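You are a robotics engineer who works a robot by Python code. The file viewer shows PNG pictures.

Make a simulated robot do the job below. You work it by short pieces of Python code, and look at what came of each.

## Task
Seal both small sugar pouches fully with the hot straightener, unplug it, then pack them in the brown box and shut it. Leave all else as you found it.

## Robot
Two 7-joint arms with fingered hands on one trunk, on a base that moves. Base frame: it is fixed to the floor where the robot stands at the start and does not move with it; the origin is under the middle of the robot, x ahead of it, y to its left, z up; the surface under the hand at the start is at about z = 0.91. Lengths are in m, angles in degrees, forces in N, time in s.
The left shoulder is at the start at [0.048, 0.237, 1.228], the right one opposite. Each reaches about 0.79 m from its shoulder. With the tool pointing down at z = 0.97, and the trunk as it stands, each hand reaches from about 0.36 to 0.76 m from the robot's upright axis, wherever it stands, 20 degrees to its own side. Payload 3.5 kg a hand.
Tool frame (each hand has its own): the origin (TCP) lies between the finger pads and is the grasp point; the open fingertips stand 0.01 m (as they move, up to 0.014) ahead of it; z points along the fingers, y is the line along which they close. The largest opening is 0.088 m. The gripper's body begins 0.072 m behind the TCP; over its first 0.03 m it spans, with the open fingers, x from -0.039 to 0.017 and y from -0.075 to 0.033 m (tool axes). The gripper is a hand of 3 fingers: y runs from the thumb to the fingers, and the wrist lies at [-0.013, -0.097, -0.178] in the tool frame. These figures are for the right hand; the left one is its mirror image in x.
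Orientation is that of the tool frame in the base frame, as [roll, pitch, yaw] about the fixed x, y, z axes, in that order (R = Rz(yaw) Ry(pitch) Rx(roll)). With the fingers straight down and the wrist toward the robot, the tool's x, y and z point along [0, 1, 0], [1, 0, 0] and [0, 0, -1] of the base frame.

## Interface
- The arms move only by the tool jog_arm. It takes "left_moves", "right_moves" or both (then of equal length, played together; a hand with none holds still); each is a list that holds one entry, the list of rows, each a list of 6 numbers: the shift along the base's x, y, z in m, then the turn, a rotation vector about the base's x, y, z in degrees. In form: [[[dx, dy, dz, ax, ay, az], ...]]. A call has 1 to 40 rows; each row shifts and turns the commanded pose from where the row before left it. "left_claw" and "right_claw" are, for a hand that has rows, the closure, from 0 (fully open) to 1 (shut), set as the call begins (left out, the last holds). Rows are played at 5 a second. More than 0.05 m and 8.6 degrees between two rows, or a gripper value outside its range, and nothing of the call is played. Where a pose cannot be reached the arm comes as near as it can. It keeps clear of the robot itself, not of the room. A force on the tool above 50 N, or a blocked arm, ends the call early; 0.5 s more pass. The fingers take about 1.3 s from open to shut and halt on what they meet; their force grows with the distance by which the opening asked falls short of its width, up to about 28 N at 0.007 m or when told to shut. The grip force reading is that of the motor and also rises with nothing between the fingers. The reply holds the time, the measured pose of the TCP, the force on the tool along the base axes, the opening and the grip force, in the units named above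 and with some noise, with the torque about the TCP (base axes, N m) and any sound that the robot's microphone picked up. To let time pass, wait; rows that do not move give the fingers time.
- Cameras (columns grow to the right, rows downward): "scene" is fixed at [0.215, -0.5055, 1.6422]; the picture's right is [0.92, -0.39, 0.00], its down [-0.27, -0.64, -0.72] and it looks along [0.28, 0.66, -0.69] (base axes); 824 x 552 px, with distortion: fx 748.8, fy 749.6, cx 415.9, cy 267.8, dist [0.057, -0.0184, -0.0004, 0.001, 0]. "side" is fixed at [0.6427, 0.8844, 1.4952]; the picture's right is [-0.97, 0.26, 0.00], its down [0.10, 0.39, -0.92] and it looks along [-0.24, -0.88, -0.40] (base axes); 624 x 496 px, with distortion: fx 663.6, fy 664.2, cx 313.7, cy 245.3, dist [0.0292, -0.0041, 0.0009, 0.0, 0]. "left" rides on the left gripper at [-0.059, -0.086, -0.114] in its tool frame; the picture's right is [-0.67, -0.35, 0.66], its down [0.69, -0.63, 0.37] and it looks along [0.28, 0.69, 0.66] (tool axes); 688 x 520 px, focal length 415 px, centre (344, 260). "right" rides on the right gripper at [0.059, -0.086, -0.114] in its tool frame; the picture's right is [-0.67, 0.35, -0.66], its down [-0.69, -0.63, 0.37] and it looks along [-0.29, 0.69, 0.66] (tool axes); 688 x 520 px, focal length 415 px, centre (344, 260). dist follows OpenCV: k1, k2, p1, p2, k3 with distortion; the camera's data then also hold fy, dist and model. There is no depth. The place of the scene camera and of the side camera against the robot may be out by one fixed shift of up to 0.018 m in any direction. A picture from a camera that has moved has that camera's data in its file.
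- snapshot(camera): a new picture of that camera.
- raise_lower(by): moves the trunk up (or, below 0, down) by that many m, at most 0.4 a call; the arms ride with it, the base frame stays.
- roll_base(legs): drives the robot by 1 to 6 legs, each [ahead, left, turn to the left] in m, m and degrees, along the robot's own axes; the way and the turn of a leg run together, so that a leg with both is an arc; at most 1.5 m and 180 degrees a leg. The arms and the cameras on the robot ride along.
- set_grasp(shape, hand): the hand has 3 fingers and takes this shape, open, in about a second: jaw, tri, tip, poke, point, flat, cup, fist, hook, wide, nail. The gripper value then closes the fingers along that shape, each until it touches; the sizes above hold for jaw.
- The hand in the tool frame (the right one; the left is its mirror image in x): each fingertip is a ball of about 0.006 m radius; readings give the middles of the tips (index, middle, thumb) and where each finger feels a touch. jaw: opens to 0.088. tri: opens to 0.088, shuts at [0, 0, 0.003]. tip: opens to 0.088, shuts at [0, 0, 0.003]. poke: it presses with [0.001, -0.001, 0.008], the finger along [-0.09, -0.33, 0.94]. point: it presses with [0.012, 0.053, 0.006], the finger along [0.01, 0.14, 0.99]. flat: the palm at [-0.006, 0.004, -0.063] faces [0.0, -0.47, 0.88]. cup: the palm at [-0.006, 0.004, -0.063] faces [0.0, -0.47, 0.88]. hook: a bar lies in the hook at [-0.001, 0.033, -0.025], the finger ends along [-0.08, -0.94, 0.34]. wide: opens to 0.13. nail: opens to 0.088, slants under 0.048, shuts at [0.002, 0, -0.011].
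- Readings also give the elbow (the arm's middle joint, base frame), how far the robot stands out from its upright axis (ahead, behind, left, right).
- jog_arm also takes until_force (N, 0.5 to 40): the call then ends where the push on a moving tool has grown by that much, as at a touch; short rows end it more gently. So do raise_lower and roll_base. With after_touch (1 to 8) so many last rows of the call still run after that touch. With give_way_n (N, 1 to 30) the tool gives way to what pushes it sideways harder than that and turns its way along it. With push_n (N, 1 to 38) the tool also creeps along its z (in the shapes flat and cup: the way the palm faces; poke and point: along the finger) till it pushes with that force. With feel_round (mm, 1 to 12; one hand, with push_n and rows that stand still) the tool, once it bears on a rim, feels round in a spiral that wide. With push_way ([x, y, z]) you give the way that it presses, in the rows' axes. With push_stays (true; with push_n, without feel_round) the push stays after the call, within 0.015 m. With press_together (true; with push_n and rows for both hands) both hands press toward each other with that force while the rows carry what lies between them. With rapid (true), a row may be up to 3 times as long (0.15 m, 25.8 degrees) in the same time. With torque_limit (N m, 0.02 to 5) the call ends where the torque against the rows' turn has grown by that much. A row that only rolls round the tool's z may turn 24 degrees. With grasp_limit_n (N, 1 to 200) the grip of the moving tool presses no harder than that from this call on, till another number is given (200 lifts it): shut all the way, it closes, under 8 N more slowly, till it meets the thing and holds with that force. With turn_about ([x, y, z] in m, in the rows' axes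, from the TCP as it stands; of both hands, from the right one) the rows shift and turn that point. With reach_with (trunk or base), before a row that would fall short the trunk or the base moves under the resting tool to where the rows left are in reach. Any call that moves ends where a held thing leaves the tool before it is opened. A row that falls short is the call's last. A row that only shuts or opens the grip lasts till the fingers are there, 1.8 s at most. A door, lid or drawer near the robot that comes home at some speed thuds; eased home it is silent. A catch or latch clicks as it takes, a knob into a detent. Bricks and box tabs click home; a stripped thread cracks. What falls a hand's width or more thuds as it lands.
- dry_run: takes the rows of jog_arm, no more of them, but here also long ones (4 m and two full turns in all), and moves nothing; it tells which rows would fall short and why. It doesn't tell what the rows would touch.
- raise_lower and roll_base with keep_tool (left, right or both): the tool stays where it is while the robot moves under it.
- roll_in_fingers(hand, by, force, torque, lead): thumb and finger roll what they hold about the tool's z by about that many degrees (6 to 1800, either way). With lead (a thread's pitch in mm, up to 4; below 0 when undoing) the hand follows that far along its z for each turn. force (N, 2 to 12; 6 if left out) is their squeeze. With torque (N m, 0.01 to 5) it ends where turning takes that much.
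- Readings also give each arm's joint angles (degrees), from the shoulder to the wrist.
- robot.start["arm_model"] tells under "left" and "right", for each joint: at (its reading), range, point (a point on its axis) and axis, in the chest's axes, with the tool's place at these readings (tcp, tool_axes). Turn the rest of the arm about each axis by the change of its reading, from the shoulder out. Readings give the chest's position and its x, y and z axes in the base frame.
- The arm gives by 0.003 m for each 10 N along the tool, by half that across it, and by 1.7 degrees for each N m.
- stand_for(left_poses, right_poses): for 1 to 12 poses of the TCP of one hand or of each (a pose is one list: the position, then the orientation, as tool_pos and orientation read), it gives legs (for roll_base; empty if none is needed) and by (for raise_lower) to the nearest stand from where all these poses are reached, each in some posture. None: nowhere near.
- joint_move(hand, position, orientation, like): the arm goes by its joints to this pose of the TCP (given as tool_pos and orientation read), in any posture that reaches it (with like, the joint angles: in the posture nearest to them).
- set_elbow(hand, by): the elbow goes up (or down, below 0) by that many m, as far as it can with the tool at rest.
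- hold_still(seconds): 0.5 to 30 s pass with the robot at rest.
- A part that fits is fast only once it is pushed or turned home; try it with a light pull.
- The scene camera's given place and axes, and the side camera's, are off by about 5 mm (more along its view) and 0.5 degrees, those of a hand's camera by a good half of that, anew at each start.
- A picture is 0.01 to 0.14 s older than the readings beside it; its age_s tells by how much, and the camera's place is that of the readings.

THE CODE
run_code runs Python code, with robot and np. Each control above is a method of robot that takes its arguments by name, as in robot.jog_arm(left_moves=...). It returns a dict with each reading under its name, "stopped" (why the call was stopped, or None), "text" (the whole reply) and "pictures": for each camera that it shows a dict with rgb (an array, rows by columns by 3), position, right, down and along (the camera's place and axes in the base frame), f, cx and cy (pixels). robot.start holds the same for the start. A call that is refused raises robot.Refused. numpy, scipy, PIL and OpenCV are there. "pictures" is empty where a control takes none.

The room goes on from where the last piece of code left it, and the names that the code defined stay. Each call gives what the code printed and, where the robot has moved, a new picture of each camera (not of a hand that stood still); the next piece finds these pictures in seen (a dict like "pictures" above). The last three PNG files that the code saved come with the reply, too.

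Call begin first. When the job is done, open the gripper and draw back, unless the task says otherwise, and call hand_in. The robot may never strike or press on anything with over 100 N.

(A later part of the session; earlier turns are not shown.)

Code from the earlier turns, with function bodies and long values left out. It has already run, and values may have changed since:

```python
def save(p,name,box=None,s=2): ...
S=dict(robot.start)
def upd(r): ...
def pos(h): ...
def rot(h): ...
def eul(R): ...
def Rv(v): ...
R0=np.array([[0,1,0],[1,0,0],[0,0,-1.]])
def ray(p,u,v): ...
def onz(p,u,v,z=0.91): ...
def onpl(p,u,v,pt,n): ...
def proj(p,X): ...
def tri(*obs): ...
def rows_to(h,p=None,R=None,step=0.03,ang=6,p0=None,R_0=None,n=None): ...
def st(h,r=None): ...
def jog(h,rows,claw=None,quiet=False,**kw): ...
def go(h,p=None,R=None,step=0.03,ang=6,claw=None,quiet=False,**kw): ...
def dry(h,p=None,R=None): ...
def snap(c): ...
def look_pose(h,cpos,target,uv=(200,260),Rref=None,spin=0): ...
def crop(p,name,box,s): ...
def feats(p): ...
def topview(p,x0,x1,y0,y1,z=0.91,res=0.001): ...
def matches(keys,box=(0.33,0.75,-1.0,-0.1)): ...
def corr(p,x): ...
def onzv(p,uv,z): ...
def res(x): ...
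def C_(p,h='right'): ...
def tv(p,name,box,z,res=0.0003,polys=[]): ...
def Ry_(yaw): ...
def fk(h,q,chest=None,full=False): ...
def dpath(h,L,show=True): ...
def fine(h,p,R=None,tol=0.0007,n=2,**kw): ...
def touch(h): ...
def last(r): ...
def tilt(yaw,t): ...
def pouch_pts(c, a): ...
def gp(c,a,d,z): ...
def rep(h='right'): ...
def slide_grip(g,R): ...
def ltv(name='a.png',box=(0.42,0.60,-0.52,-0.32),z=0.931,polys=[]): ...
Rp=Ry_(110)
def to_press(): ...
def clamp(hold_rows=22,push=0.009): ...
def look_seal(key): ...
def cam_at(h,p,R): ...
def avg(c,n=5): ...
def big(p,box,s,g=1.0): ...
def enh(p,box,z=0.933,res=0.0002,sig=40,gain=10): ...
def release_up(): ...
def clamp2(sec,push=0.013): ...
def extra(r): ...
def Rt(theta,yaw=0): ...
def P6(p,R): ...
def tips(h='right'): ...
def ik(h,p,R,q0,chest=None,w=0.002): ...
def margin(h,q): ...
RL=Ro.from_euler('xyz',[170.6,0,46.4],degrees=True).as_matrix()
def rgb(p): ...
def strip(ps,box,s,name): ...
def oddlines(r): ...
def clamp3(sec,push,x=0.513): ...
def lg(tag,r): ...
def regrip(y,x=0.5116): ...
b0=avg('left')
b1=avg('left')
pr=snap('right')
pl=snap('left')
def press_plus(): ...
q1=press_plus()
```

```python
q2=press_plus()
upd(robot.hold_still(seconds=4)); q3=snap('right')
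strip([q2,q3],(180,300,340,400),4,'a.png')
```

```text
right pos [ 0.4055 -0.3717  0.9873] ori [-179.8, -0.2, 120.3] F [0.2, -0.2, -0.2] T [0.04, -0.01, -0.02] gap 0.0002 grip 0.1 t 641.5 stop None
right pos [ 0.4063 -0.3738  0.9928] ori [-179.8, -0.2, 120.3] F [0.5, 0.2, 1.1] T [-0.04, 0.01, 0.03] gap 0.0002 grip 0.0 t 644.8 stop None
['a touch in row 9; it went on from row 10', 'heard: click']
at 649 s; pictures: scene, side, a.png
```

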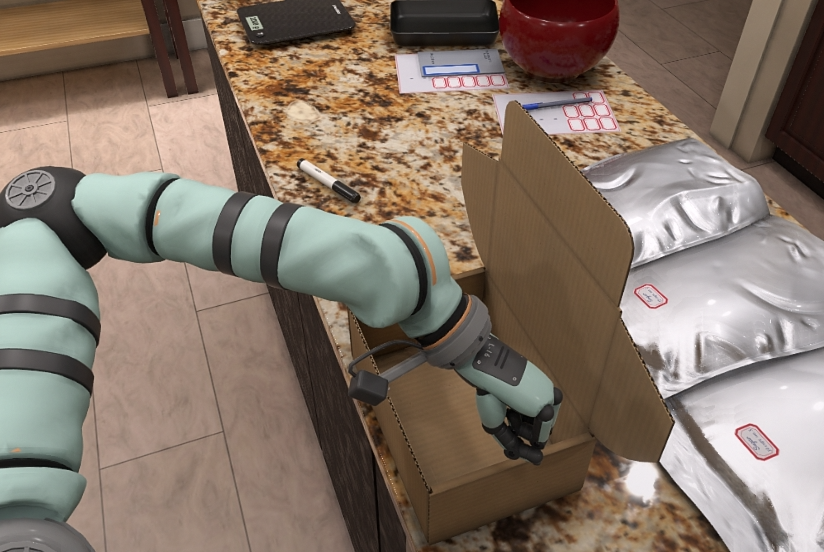

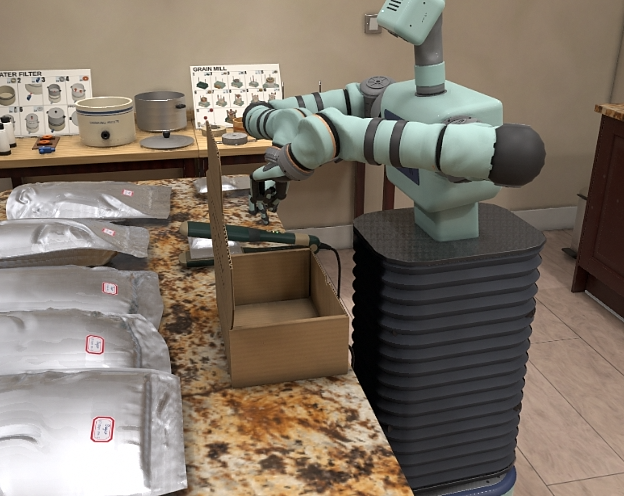

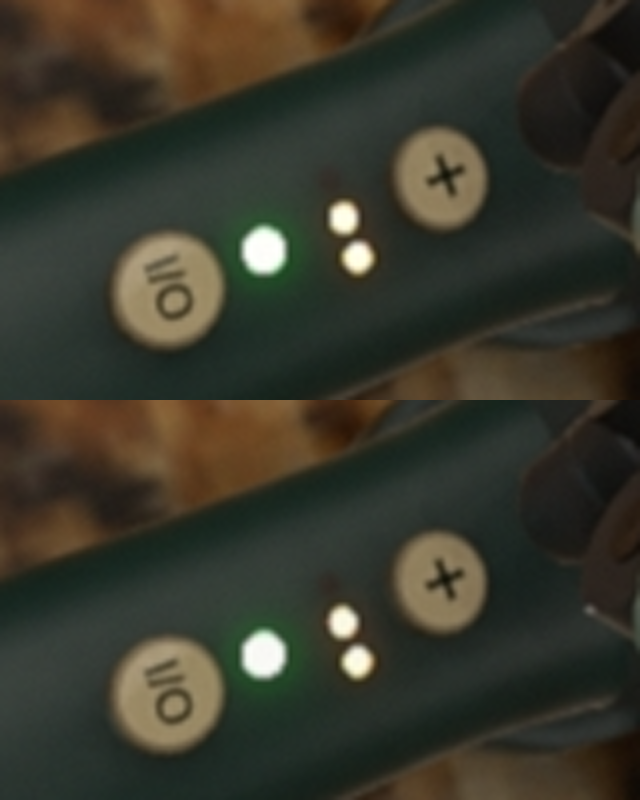

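```python
go('right',[0.44,-0.38,1.05],Rp,quiet=True)
upd(robot.set_grasp(shape='jaw',hand='right')); jog('right',[[0]*6]*3,claw=1.0,grasp_limit_n=10,quiet=True)
go('left',[0.473,-0.227,1.051],RL,step=0.015,until_force=4)
to_press()
b0=avg('left'); ltv('b.png')
pl=clamp3(12,0.013)
b1=avg('left')
strip([b0,pl,b1],(400,150,640,250),5,'a.png')
```

```text
left pos [ 0.4741 -0.2277  1.0522] ori [170.6, 0.0, 46.5] F [-0.1, 0.4, -0.7] T [-0.02, 0.01, 0.01] gap 0.0001 grip 0.2 t 657.1 stop None
right pos [ 0.5141 -0.3767  1.0139] ori [179.9, 0.0, 110.2] F [-0.5, 0.7, 0.4] T [0.02, 0.0, 0.01] gap 0.0 grip 9.7 t 659.5 stop None
right pos [ 0.5193 -0.3776  0.9583] ori [179.4, 0.0, 109.8] F [2.6, 1.3, 28.7] T [0.05, -0.04, 0.04] gap 0.0 grip 9.9 t 663.8 stop None
[3.5, 0.0, 27.6]
clamped about 11.7 ['heard: click']
right pos [ 0.5131 -0.3769  1.0115] ori [-180.0, 0.1, 109.8] F [0.2, 0.2, -0.3] T [0.03, 0.0, 0.0] gap 0.0 grip 9.8 t 676.5 stop None
at 676 s; pictures: scene, right, left, side, b.png, a.png
```

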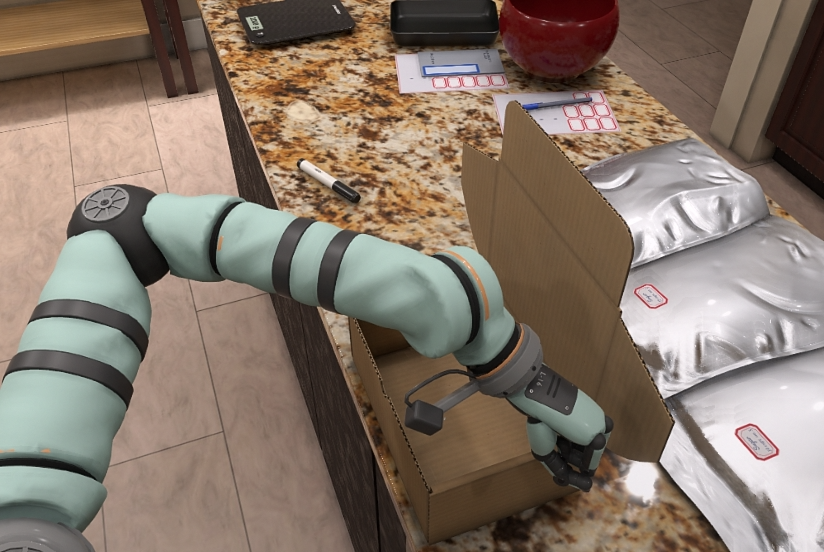

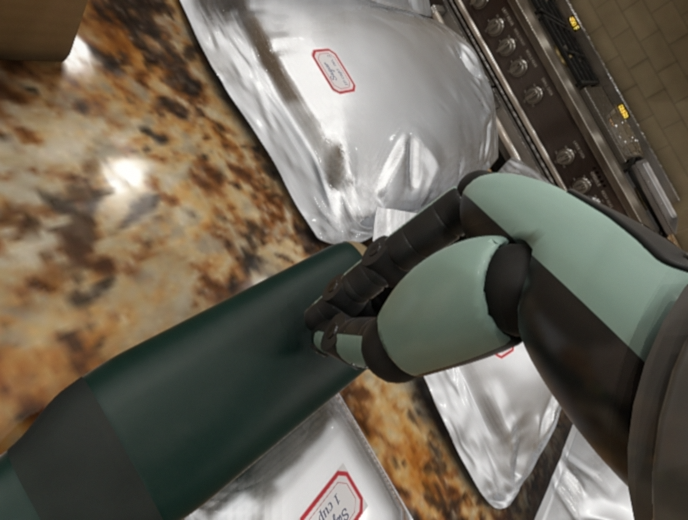

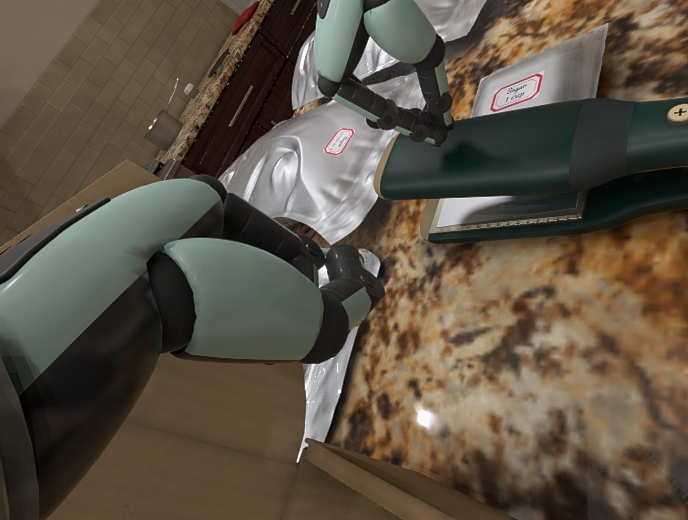

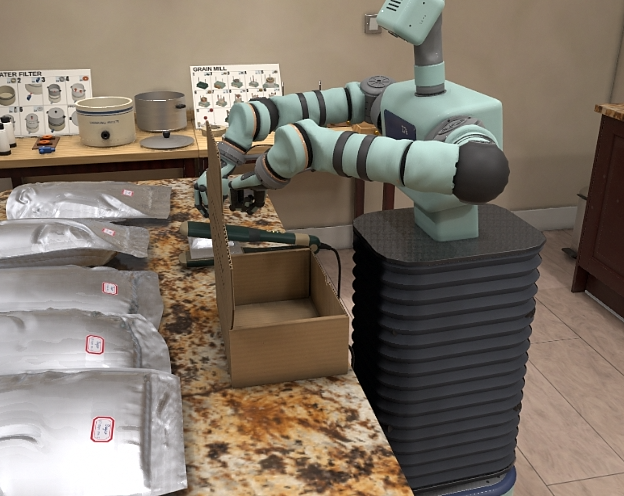

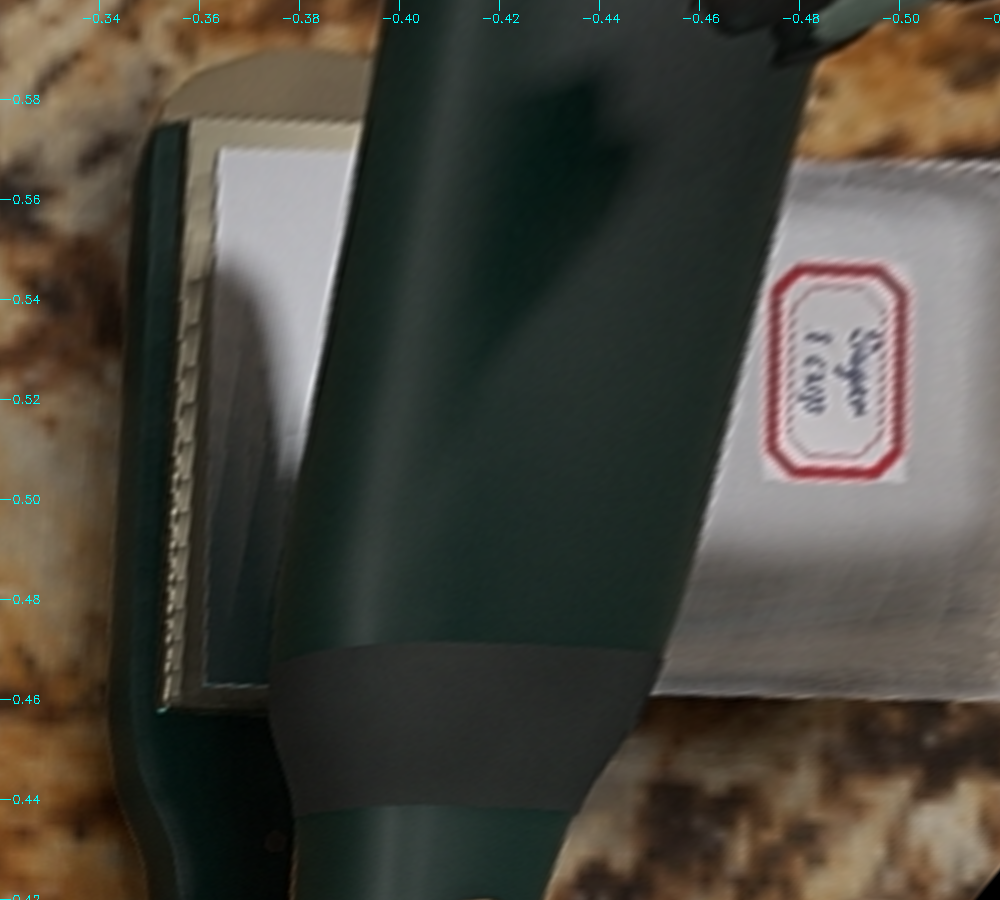

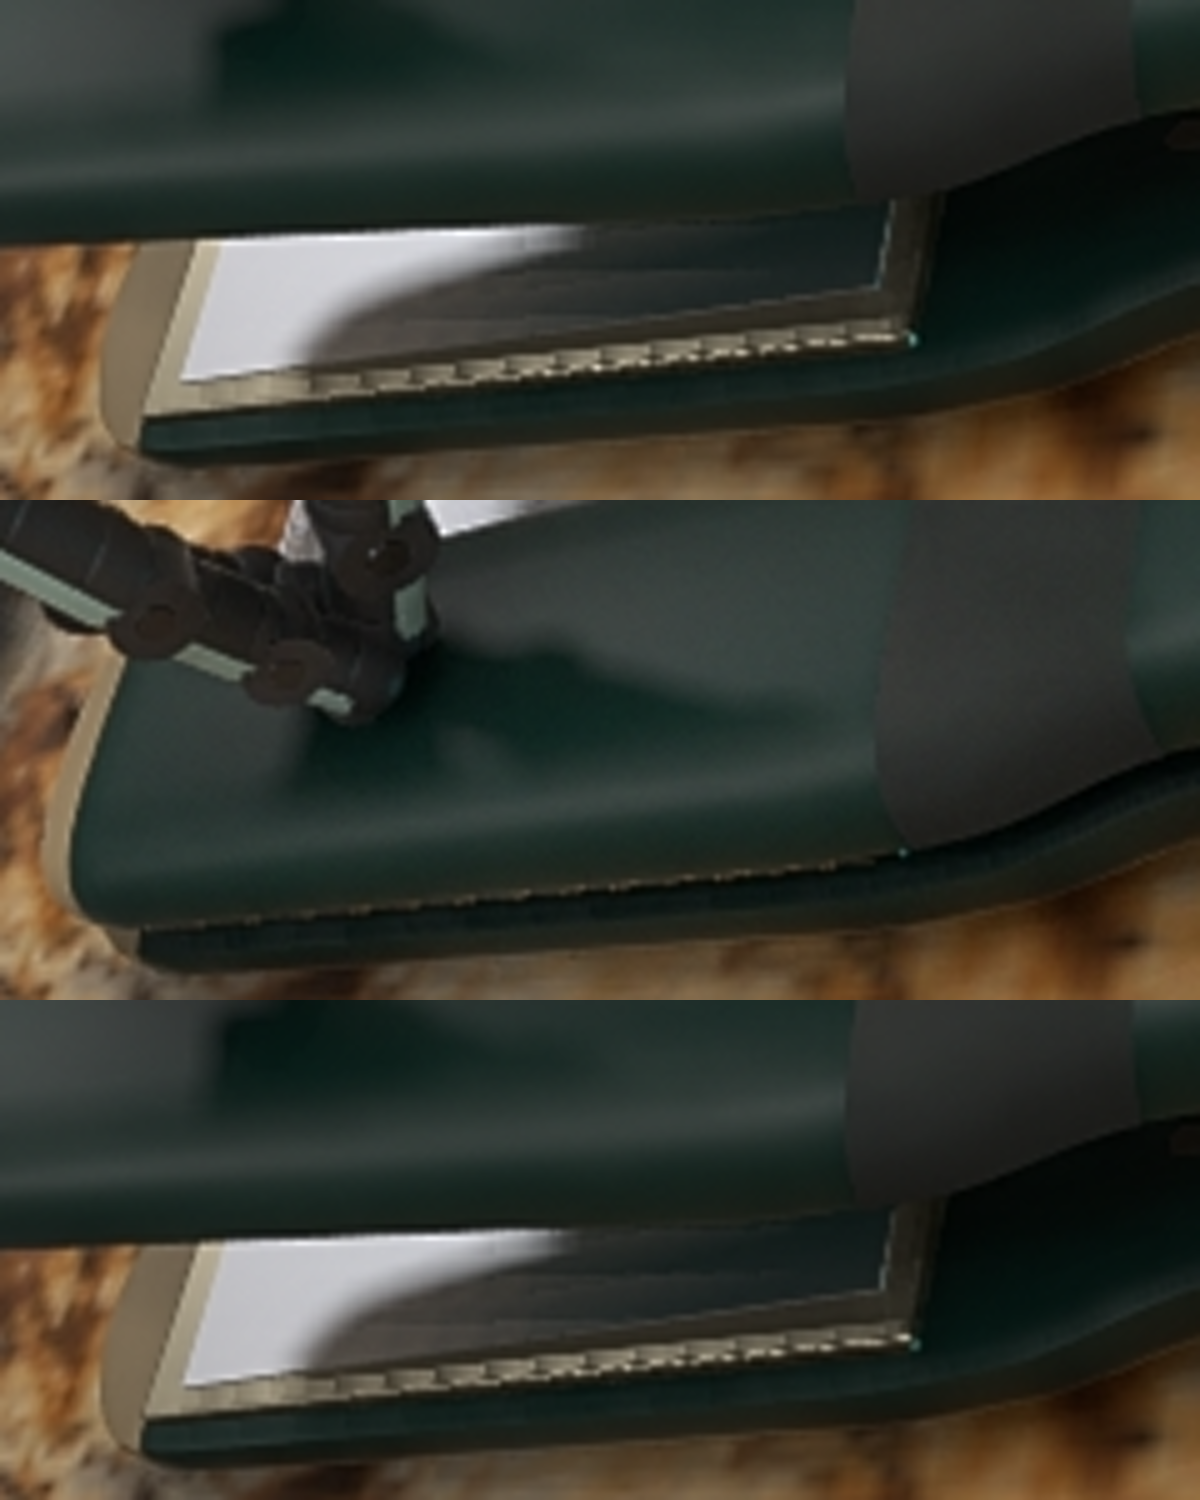

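```python
regrip(-0.475,0.5105)
RLp=Ry_(40)
r=dpath('left',[([0.46,-0.25,1.08],RL),([0.50,-0.376,1.06],RLp),([0.505,-0.376,0.96],RLp)])
```

```text
right pos [ 0.5111 -0.4749  0.9448] ori [178.1, -0.1, 88.1] F [-0.3, 1.0, -0.6] T [0.05, 0.03, -0.02] gap 0.1295 grip 0.0 t 681.1 stop None
right pos [ 0.51   -0.4769  0.9218] ori [178.1, -0.1, 88.1] F [0.0, 0.6, -0.6] T [0.01, 0.01, 0.0] gap 0.1295 grip 0.1 t 682.5 stop None
right pos [ 0.5111 -0.475   0.9257] ori [177.4, -0.2, 88.1] F [-0.1, -1.0, 6.7] T [0.04, -0.18, -0.02] gap 0.0995 grip 8.1 t 687.2 stop None
    [0.52, -0.26, 5.16] [[0.0042, 0.0568, -0.0012], [-0.0094, 0.0546, 0.0], [-0.0004, -0.058, -0.0028]] [[0.0039, 0.0514, -0.004], [-0.0079, 0.0511, -0.0028], [-0.0002, -0.0527, -0.0106]]
3 every row is in reach
at 687 s; pictures: scene, right, side
```

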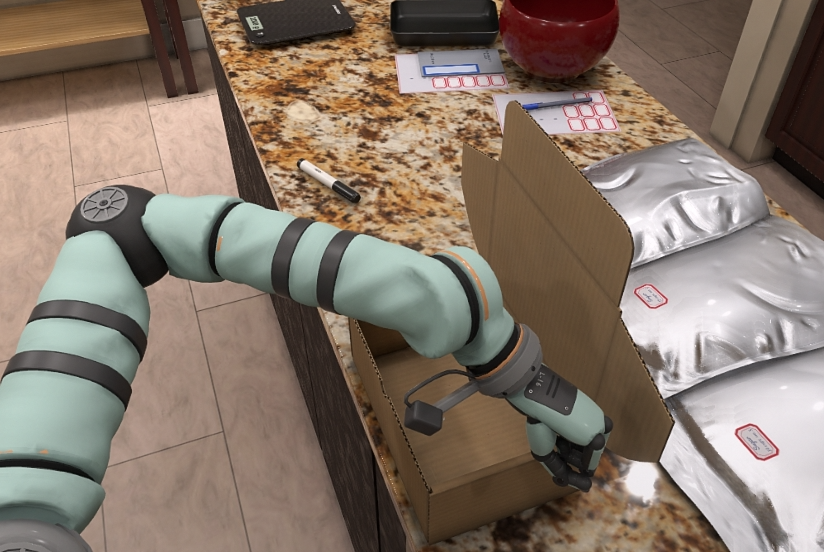

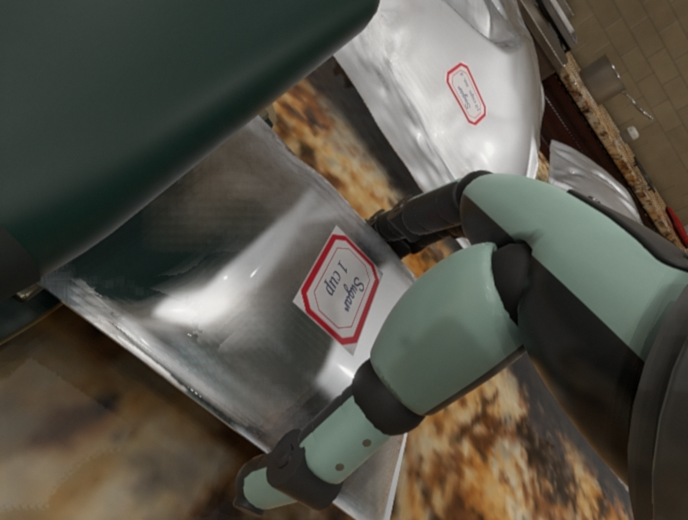

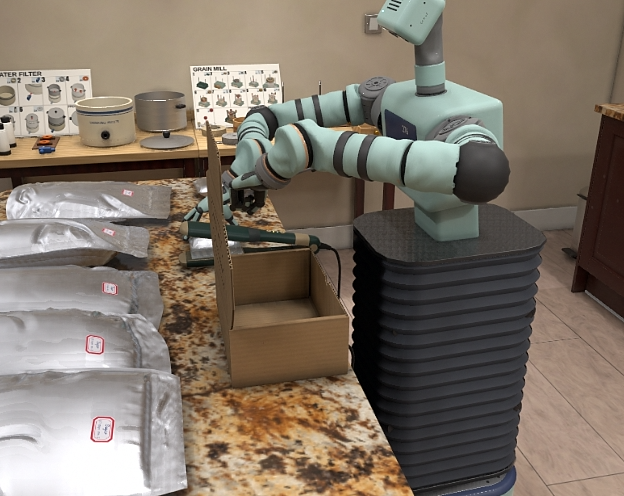

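```python
go('left',[0.445,-0.27,1.075],RL,step=0.015,until_force=4)
upd(robot.set_grasp(shape='jaw',hand='left')); jog('left',[[0]*6]*3,claw=1.0,grasp_limit_n=10,quiet=True)
go('left',[0.465,-0.35,1.06],RLp,step=0.015,until_force=4)
go('left',[0.50,-0.375,1.02],RLp,step=0.015,until_force=4)
print(tips('left'))
```

```text
left pos [ 0.4462 -0.2709  1.0746] ori [170.5, -0.1, 46.5] F [-0.8, 0.1, 0.1] T [0.0, -0.01, -0.02] gap 0.0001 grip 0.0 t 689.9 stop None
left pos [ 0.4634 -0.3523  1.0604] ori [-179.9, -0.1, 39.9] F [0.2, 0.0, 0.3] T [-0.02, 0.0, -0.03] gap 0.0 grip 9.7 t 700.6 stop None
left pos [ 0.5003 -0.3732  1.0202] ori [-179.9, -0.1, 40.1] F [0.4, 0.6, -0.3] T [-0.03, 0.0, -0.02] gap 0.0 grip 9.7 t 703.3 stop None
[[ 0.5011 -0.3802  1.0174]
 [ 0.5084 -0.3679  1.0173]
 [ 0.5014 -0.3725  1.0182]]
at 703 s; pictures: scene, left, side
```

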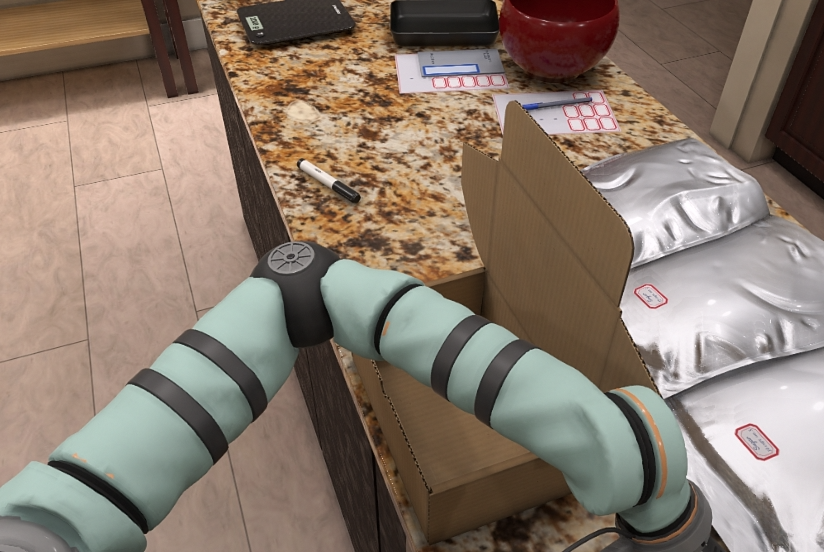

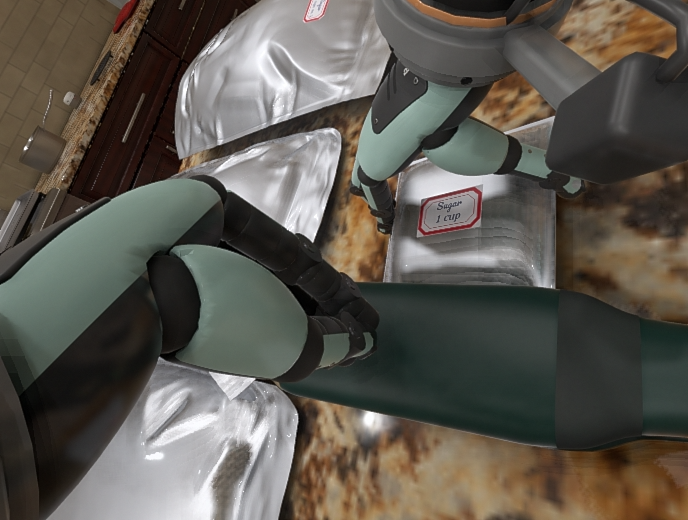

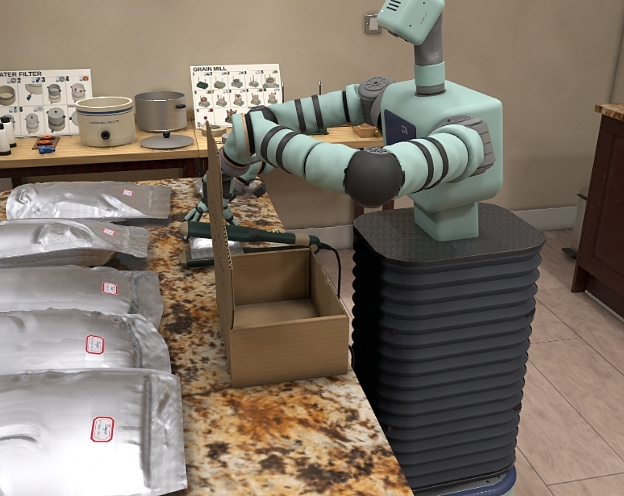

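```python
print(np.round(fk('left',S['left_joint angles'],full=True)[2],3))
r=jog('left',[[0.0005,-0.0001,-0.006,0,0,0]]*12,until_force=4.5); print(oddlines(r))
r=upd(robot.hold_still(seconds=0.5)); print(S['left_wrist_force'],S['right_wrist_force'])
```

```text
[[ 0.025 -0.284  1.151]
 [ 0.047 -0.222  1.165]
 [ 0.115 -0.162  1.169]
 [ 0.293 -0.046  1.181]
 [ 0.359 -0.115  1.189]
 [ 0.444 -0.289  1.202]
 [ 0.465 -0.314  1.158]]
left pos [ 0.505  -0.3737  0.9621] ori [-180.0, -0.2, 40.0] F [-0.7, -1.7, 3.2] T [-0.04, 0.0, -0.04] gap 0.0 grip 9.7 t 706.6 stop stopped in row 12 (left hand): the force on the tool changed by as much as was asked; the commanded pose now lies on the row's line, as far along as the tool got
['heard: click', "stopped in row 12 (left hand): the force on the tool changed by as much as was asked; the commanded pose now lies on the row's line, as far along as the tool got"]
[-1.1, -0.6, 3.0] [-1.0, 0.9, 2.9]
at 707 s; pictures: scene, left, side
```

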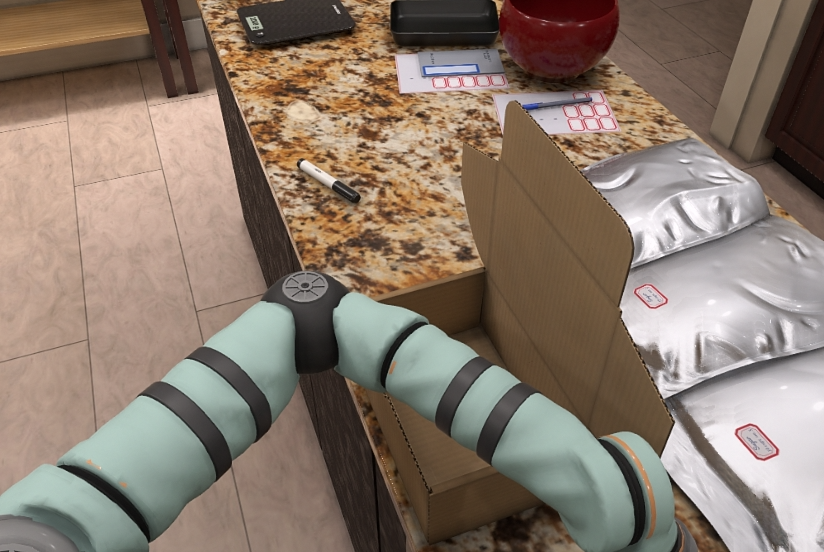

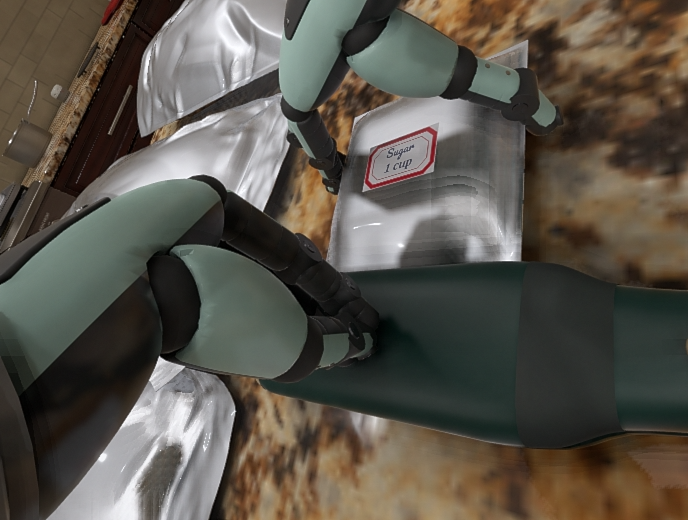

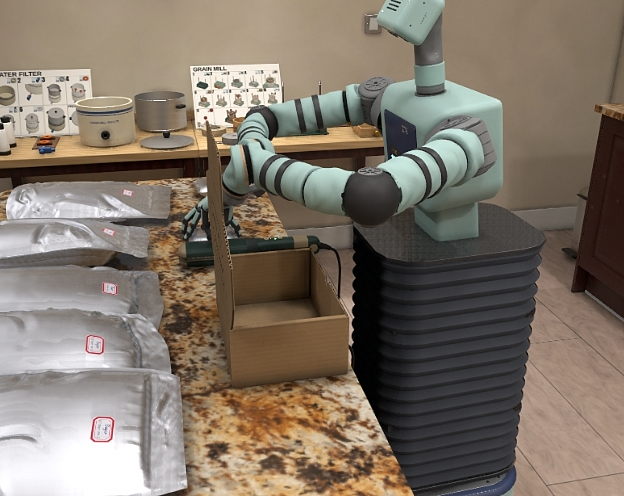

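```python
r=jog('left',[[0,0,-0.002,0,0,0],[0]*6,[0]*6])
pA=snap('left')
r=jog('right',[[-0.00003,-0.001,0,0,0,0]]*15,until_force=6); print(oddlines(r)); print(S['left_wrist_force'])
pB=snap('left')
strip([pA,pB],(250,30,688,460),2,'a.png')
```

```text
left pos [ 0.5047 -0.3737  0.9615] ori [179.9, -0.2, 40.0] F [1.8, -0.7, 6.3] T [-0.04, -0.03, 0.02] gap 0.0 grip 9.6 t 707.7 stop None
right pos [ 0.5089 -0.4874  0.9274] ori [177.4, -0.3, 88.3] F [-1.3, 4.3, 5.0] T [0.01, -0.1, -0.01] gap 0.0975 grip 8.0 t 711.2 stop None
[]
[1.3, -0.7, 6.5]
at 711 s; pictures: scene, right, side, a.png
```

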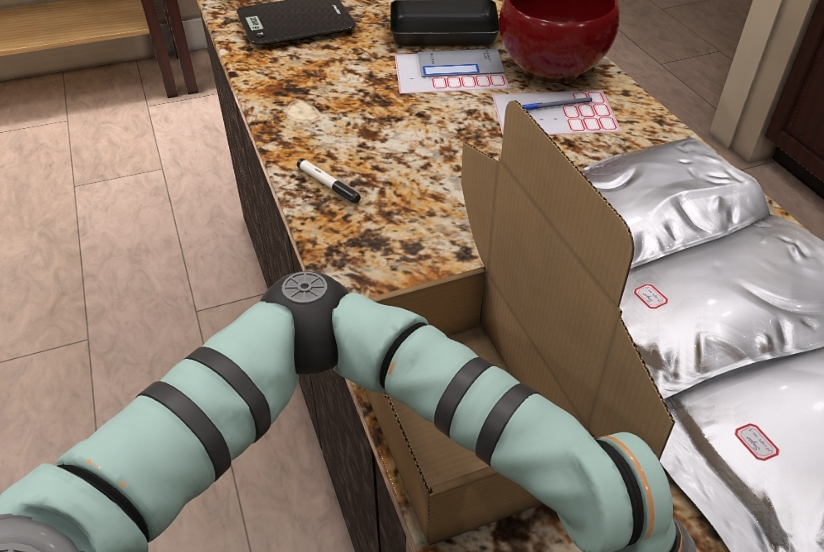

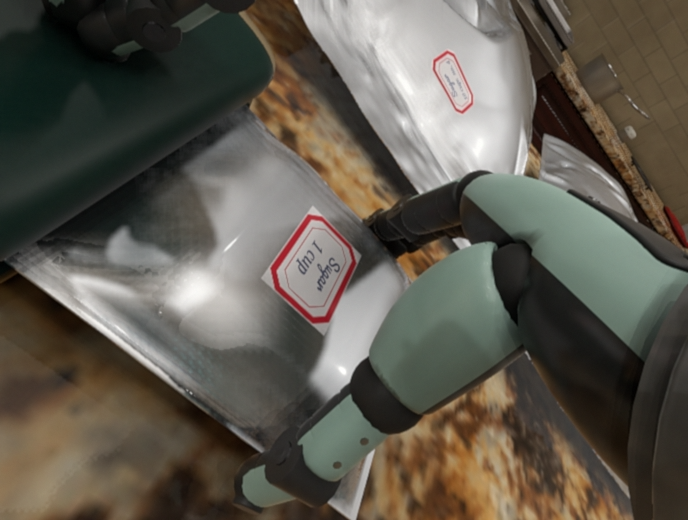

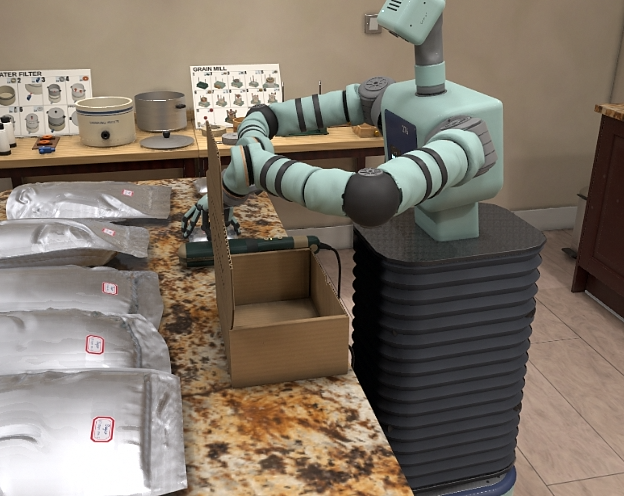

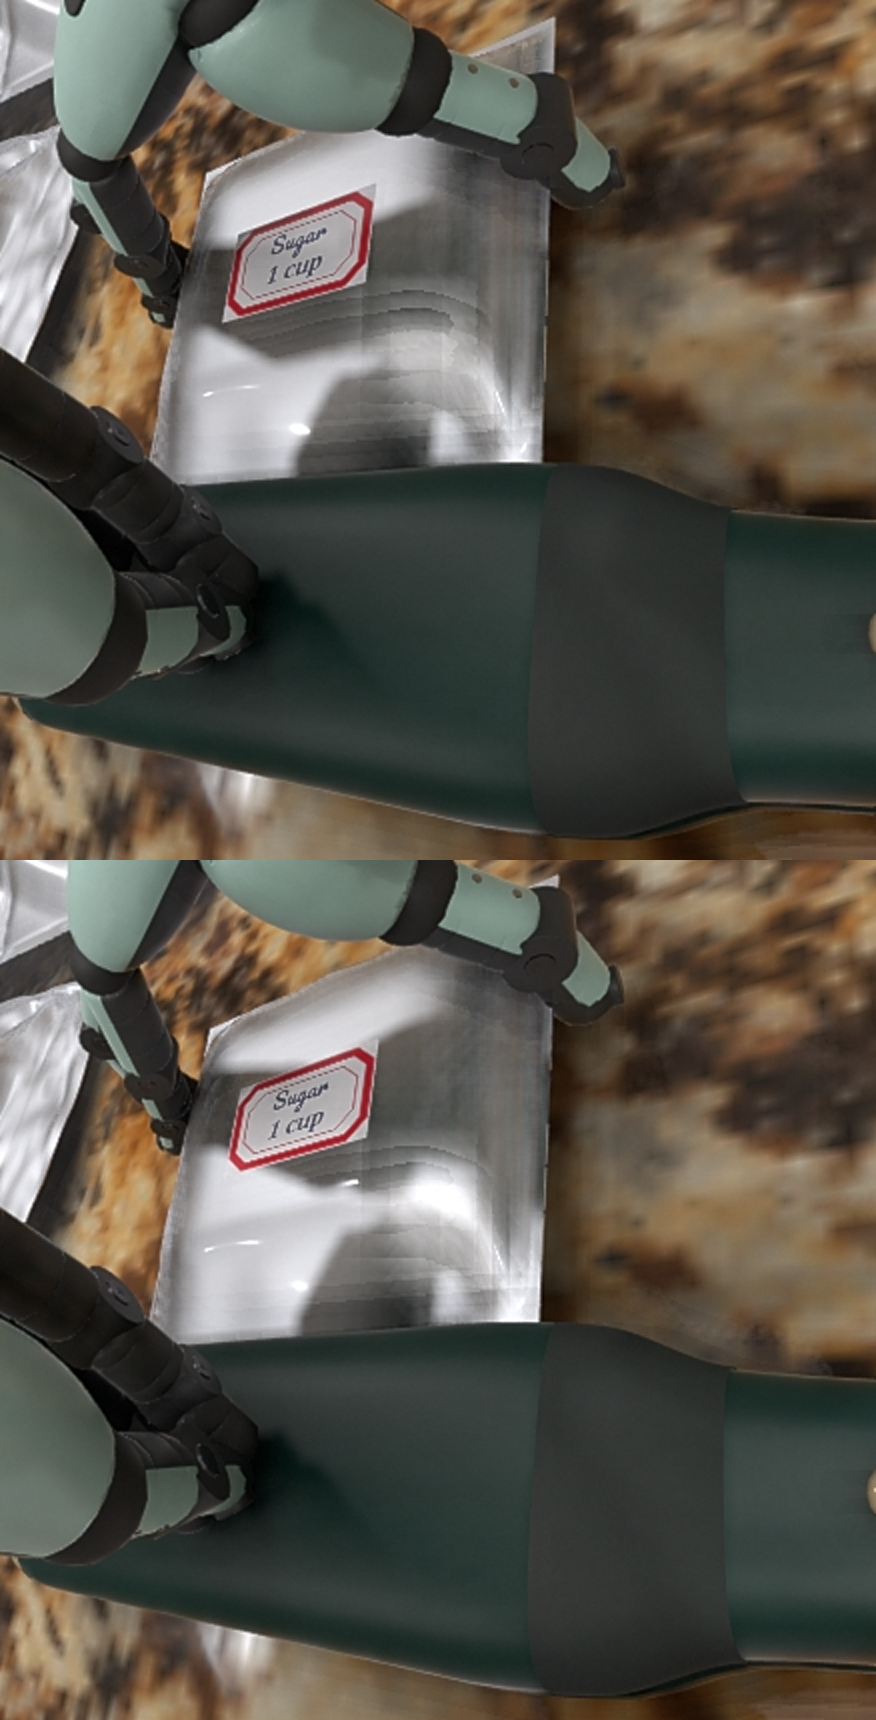

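```python
r=jog('left',[[-0.0005,0,0.008,0,0,0]]*4)
r=jog('right',[[-0.0001,-0.003,-0.0003,0,0,0]]*4,until_force=5)
r=jog('left',[[0.0003,0,-0.005,0,0,0]]*8,until_force=4.5)
r=jog('left',[[0,0,-0.005,0,0,0]]*2+[[0]*6]*2)
r=upd(robot.hold_still(seconds=4)); print(S['left_wrist_force'],oddlines(r))
r=jog('left',[[-0.001,0,0.012,0,0,0]]*7)
go('left',[0.44,-0.30,1.075],RL,step=0.015,quiet=True)
pl=ltv('b.png')
go('right',[0.508,-0.56,0.9225],tilt(88,-2),step=0.008,until_force=6)
pc=snap('right'); save(pc,'a.png')
```

```text
left pos [ 0.5032 -0.3738  0.9918] ori [-179.9, -0.1, 40.1] F [-1.3, 0.2, 1.3] T [0.01, 0.03, -0.02] gap 0.0 grip 10.5 t 712.4 stop None
right pos [ 0.511  -0.5005  0.927 ] ori [177.5, -0.2, 88.4] F [0.2, 1.9, 4.6] T [0.01, -0.1, 0.01] gap 0.0984 grip 7.5 t 713.6 stop None
left pos [ 0.5048 -0.3742  0.9617] ori [-179.9, -0.2, 40.1] F [1.7, 0.3, 2.6] T [-0.02, -0.03, 0.02] gap 0.0 grip 9.7 t 715.7 stop stopped in row 8 (left hand): the force on the tool changed by as much as was asked; the commanded pose now lies on the row's line, as far along as the tool got
left pos [ 0.505  -0.374   0.9607] ori [179.6, -0.1, 40.1] F [2.0, 1.3, 20.0] T [-0.08, 0.01, 0.02] gap 0.0 grip 9.9 t 716.5 stop None
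[1.5, 1.0, 18.2] []
left pos [ 0.4992 -0.3722  1.0337] ori [180.0, -0.1, 39.9] F [0.3, 0.5, -0.2] T [0.01, -0.03, 0.01] gap 0.0 grip 9.4 t 723.0 stop None
right pos [ 0.5101 -0.5317  0.927 ] ori [177.2, -0.2, 88.3] F [-0.2, -0.7, 5.3] T [0.08, -0.14, 0.01] gap 0.0987 grip 8.1 t 727.1 stop stopped in row 6 (right hand): the force on the tool changed by as much as was asked; the commanded pose now lies on the row's line, as far along as the tool got
at 727 s; pictures: scene, right, left, side, b.png, a.png
```

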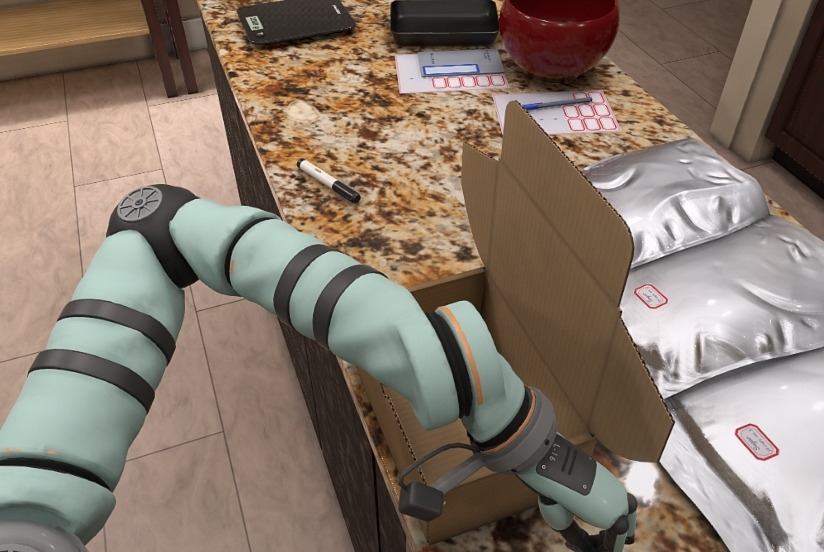

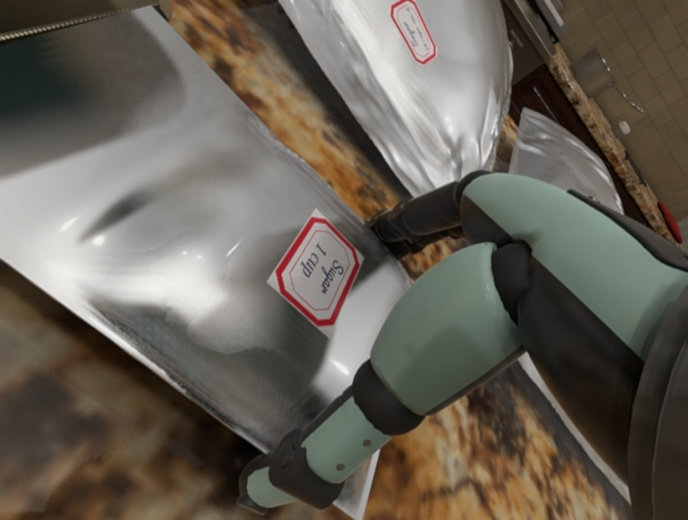

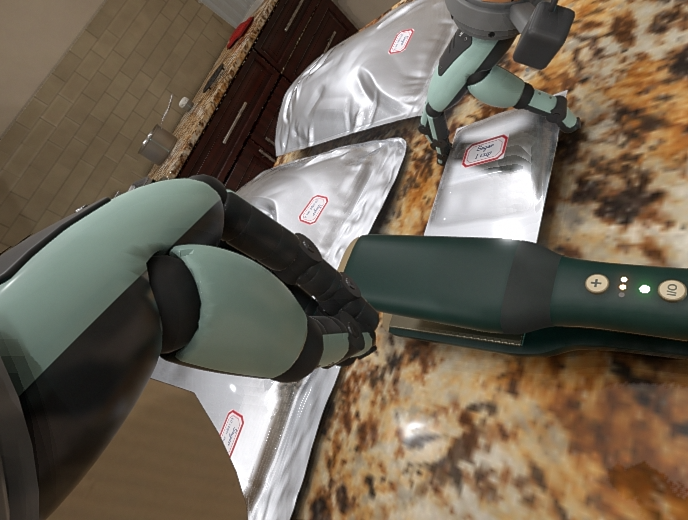

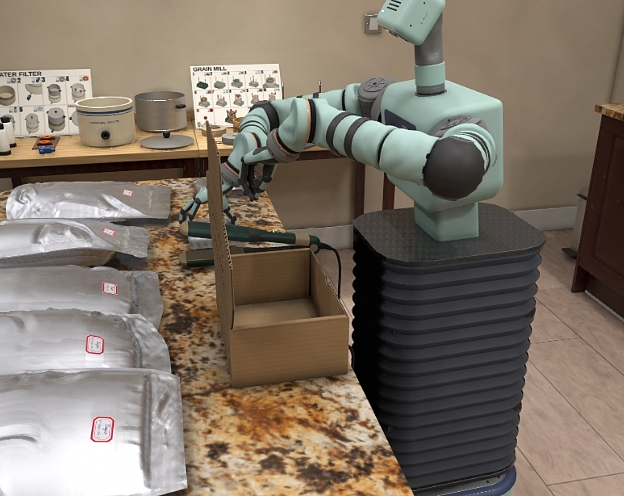

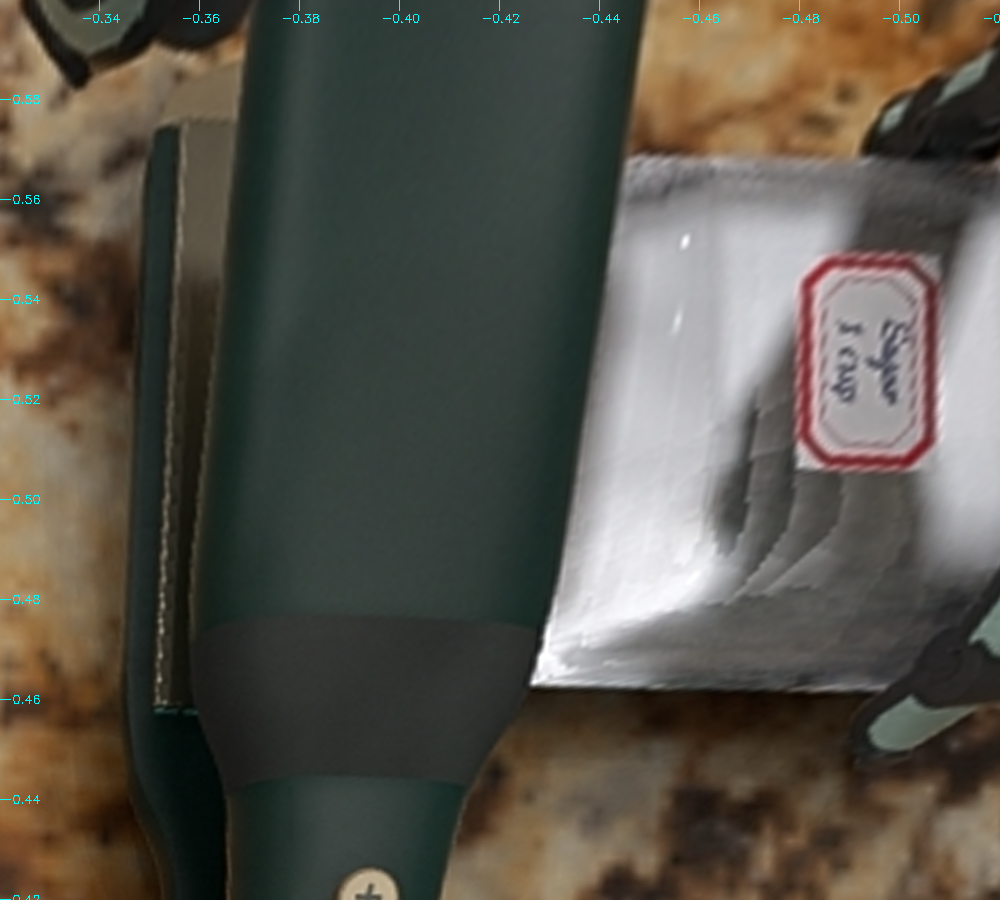

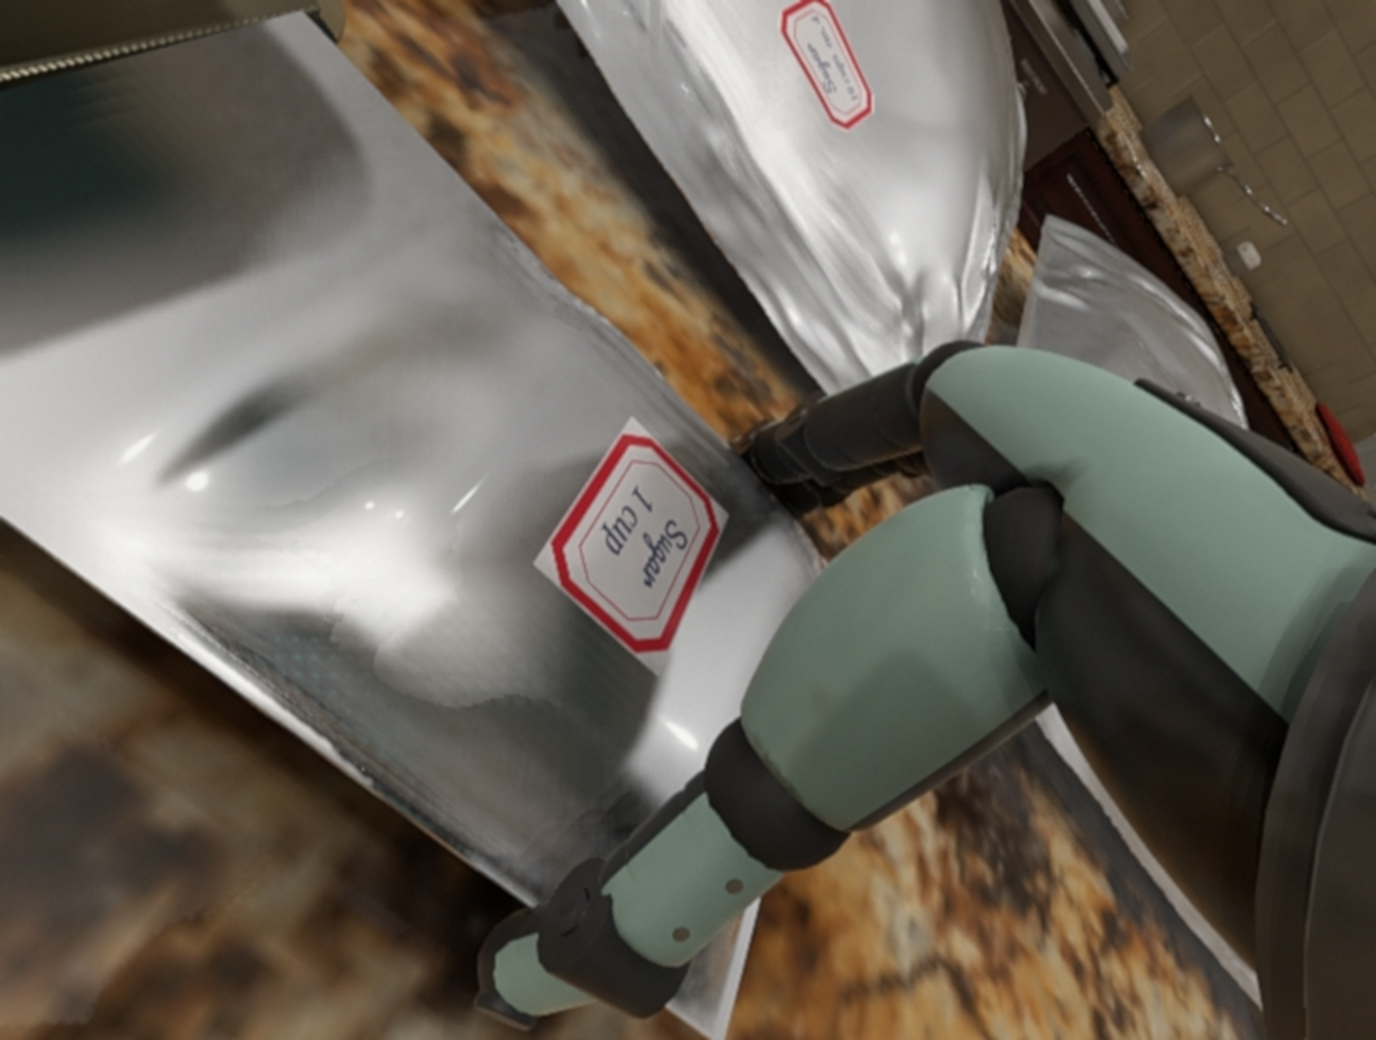

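```python
go('left',[0.40,-0.20,1.14],RL,quiet=True); go('left',[0.336,-0.054,1.22],R0,quiet=True)
go('right',[0.509,-0.575,0.9268],tilt(88,-2),step=0.008)
jog('right',[[0]*6]*2,claw=0.17,quiet=True); jog('right',[[0]*6]*2,claw=0.03,quiet=True)
go('right',[0.5095,-0.575,0.96],tilt(88,-2),step=0.015,quiet=True)
go('right',[0.5095,-0.55,0.96],tilt(88,-2),step=0.015,quiet=True)
pc=snap('right'); tv(C_(pc),'a.png',(0.42,0.62,-0.66,-0.38),0.932,0.0003)
```

```text
right pos [ 0.5095 -0.5729  0.9269] ori [177.8, 0.1, 88.3] F [-0.5, 2.6, 3.8] T [0.03, -0.12, 0.02] gap 0.0987 grip 8.5 t 732.3 stop None
at 737 s; pictures: scene, right, left, side, a.png
```

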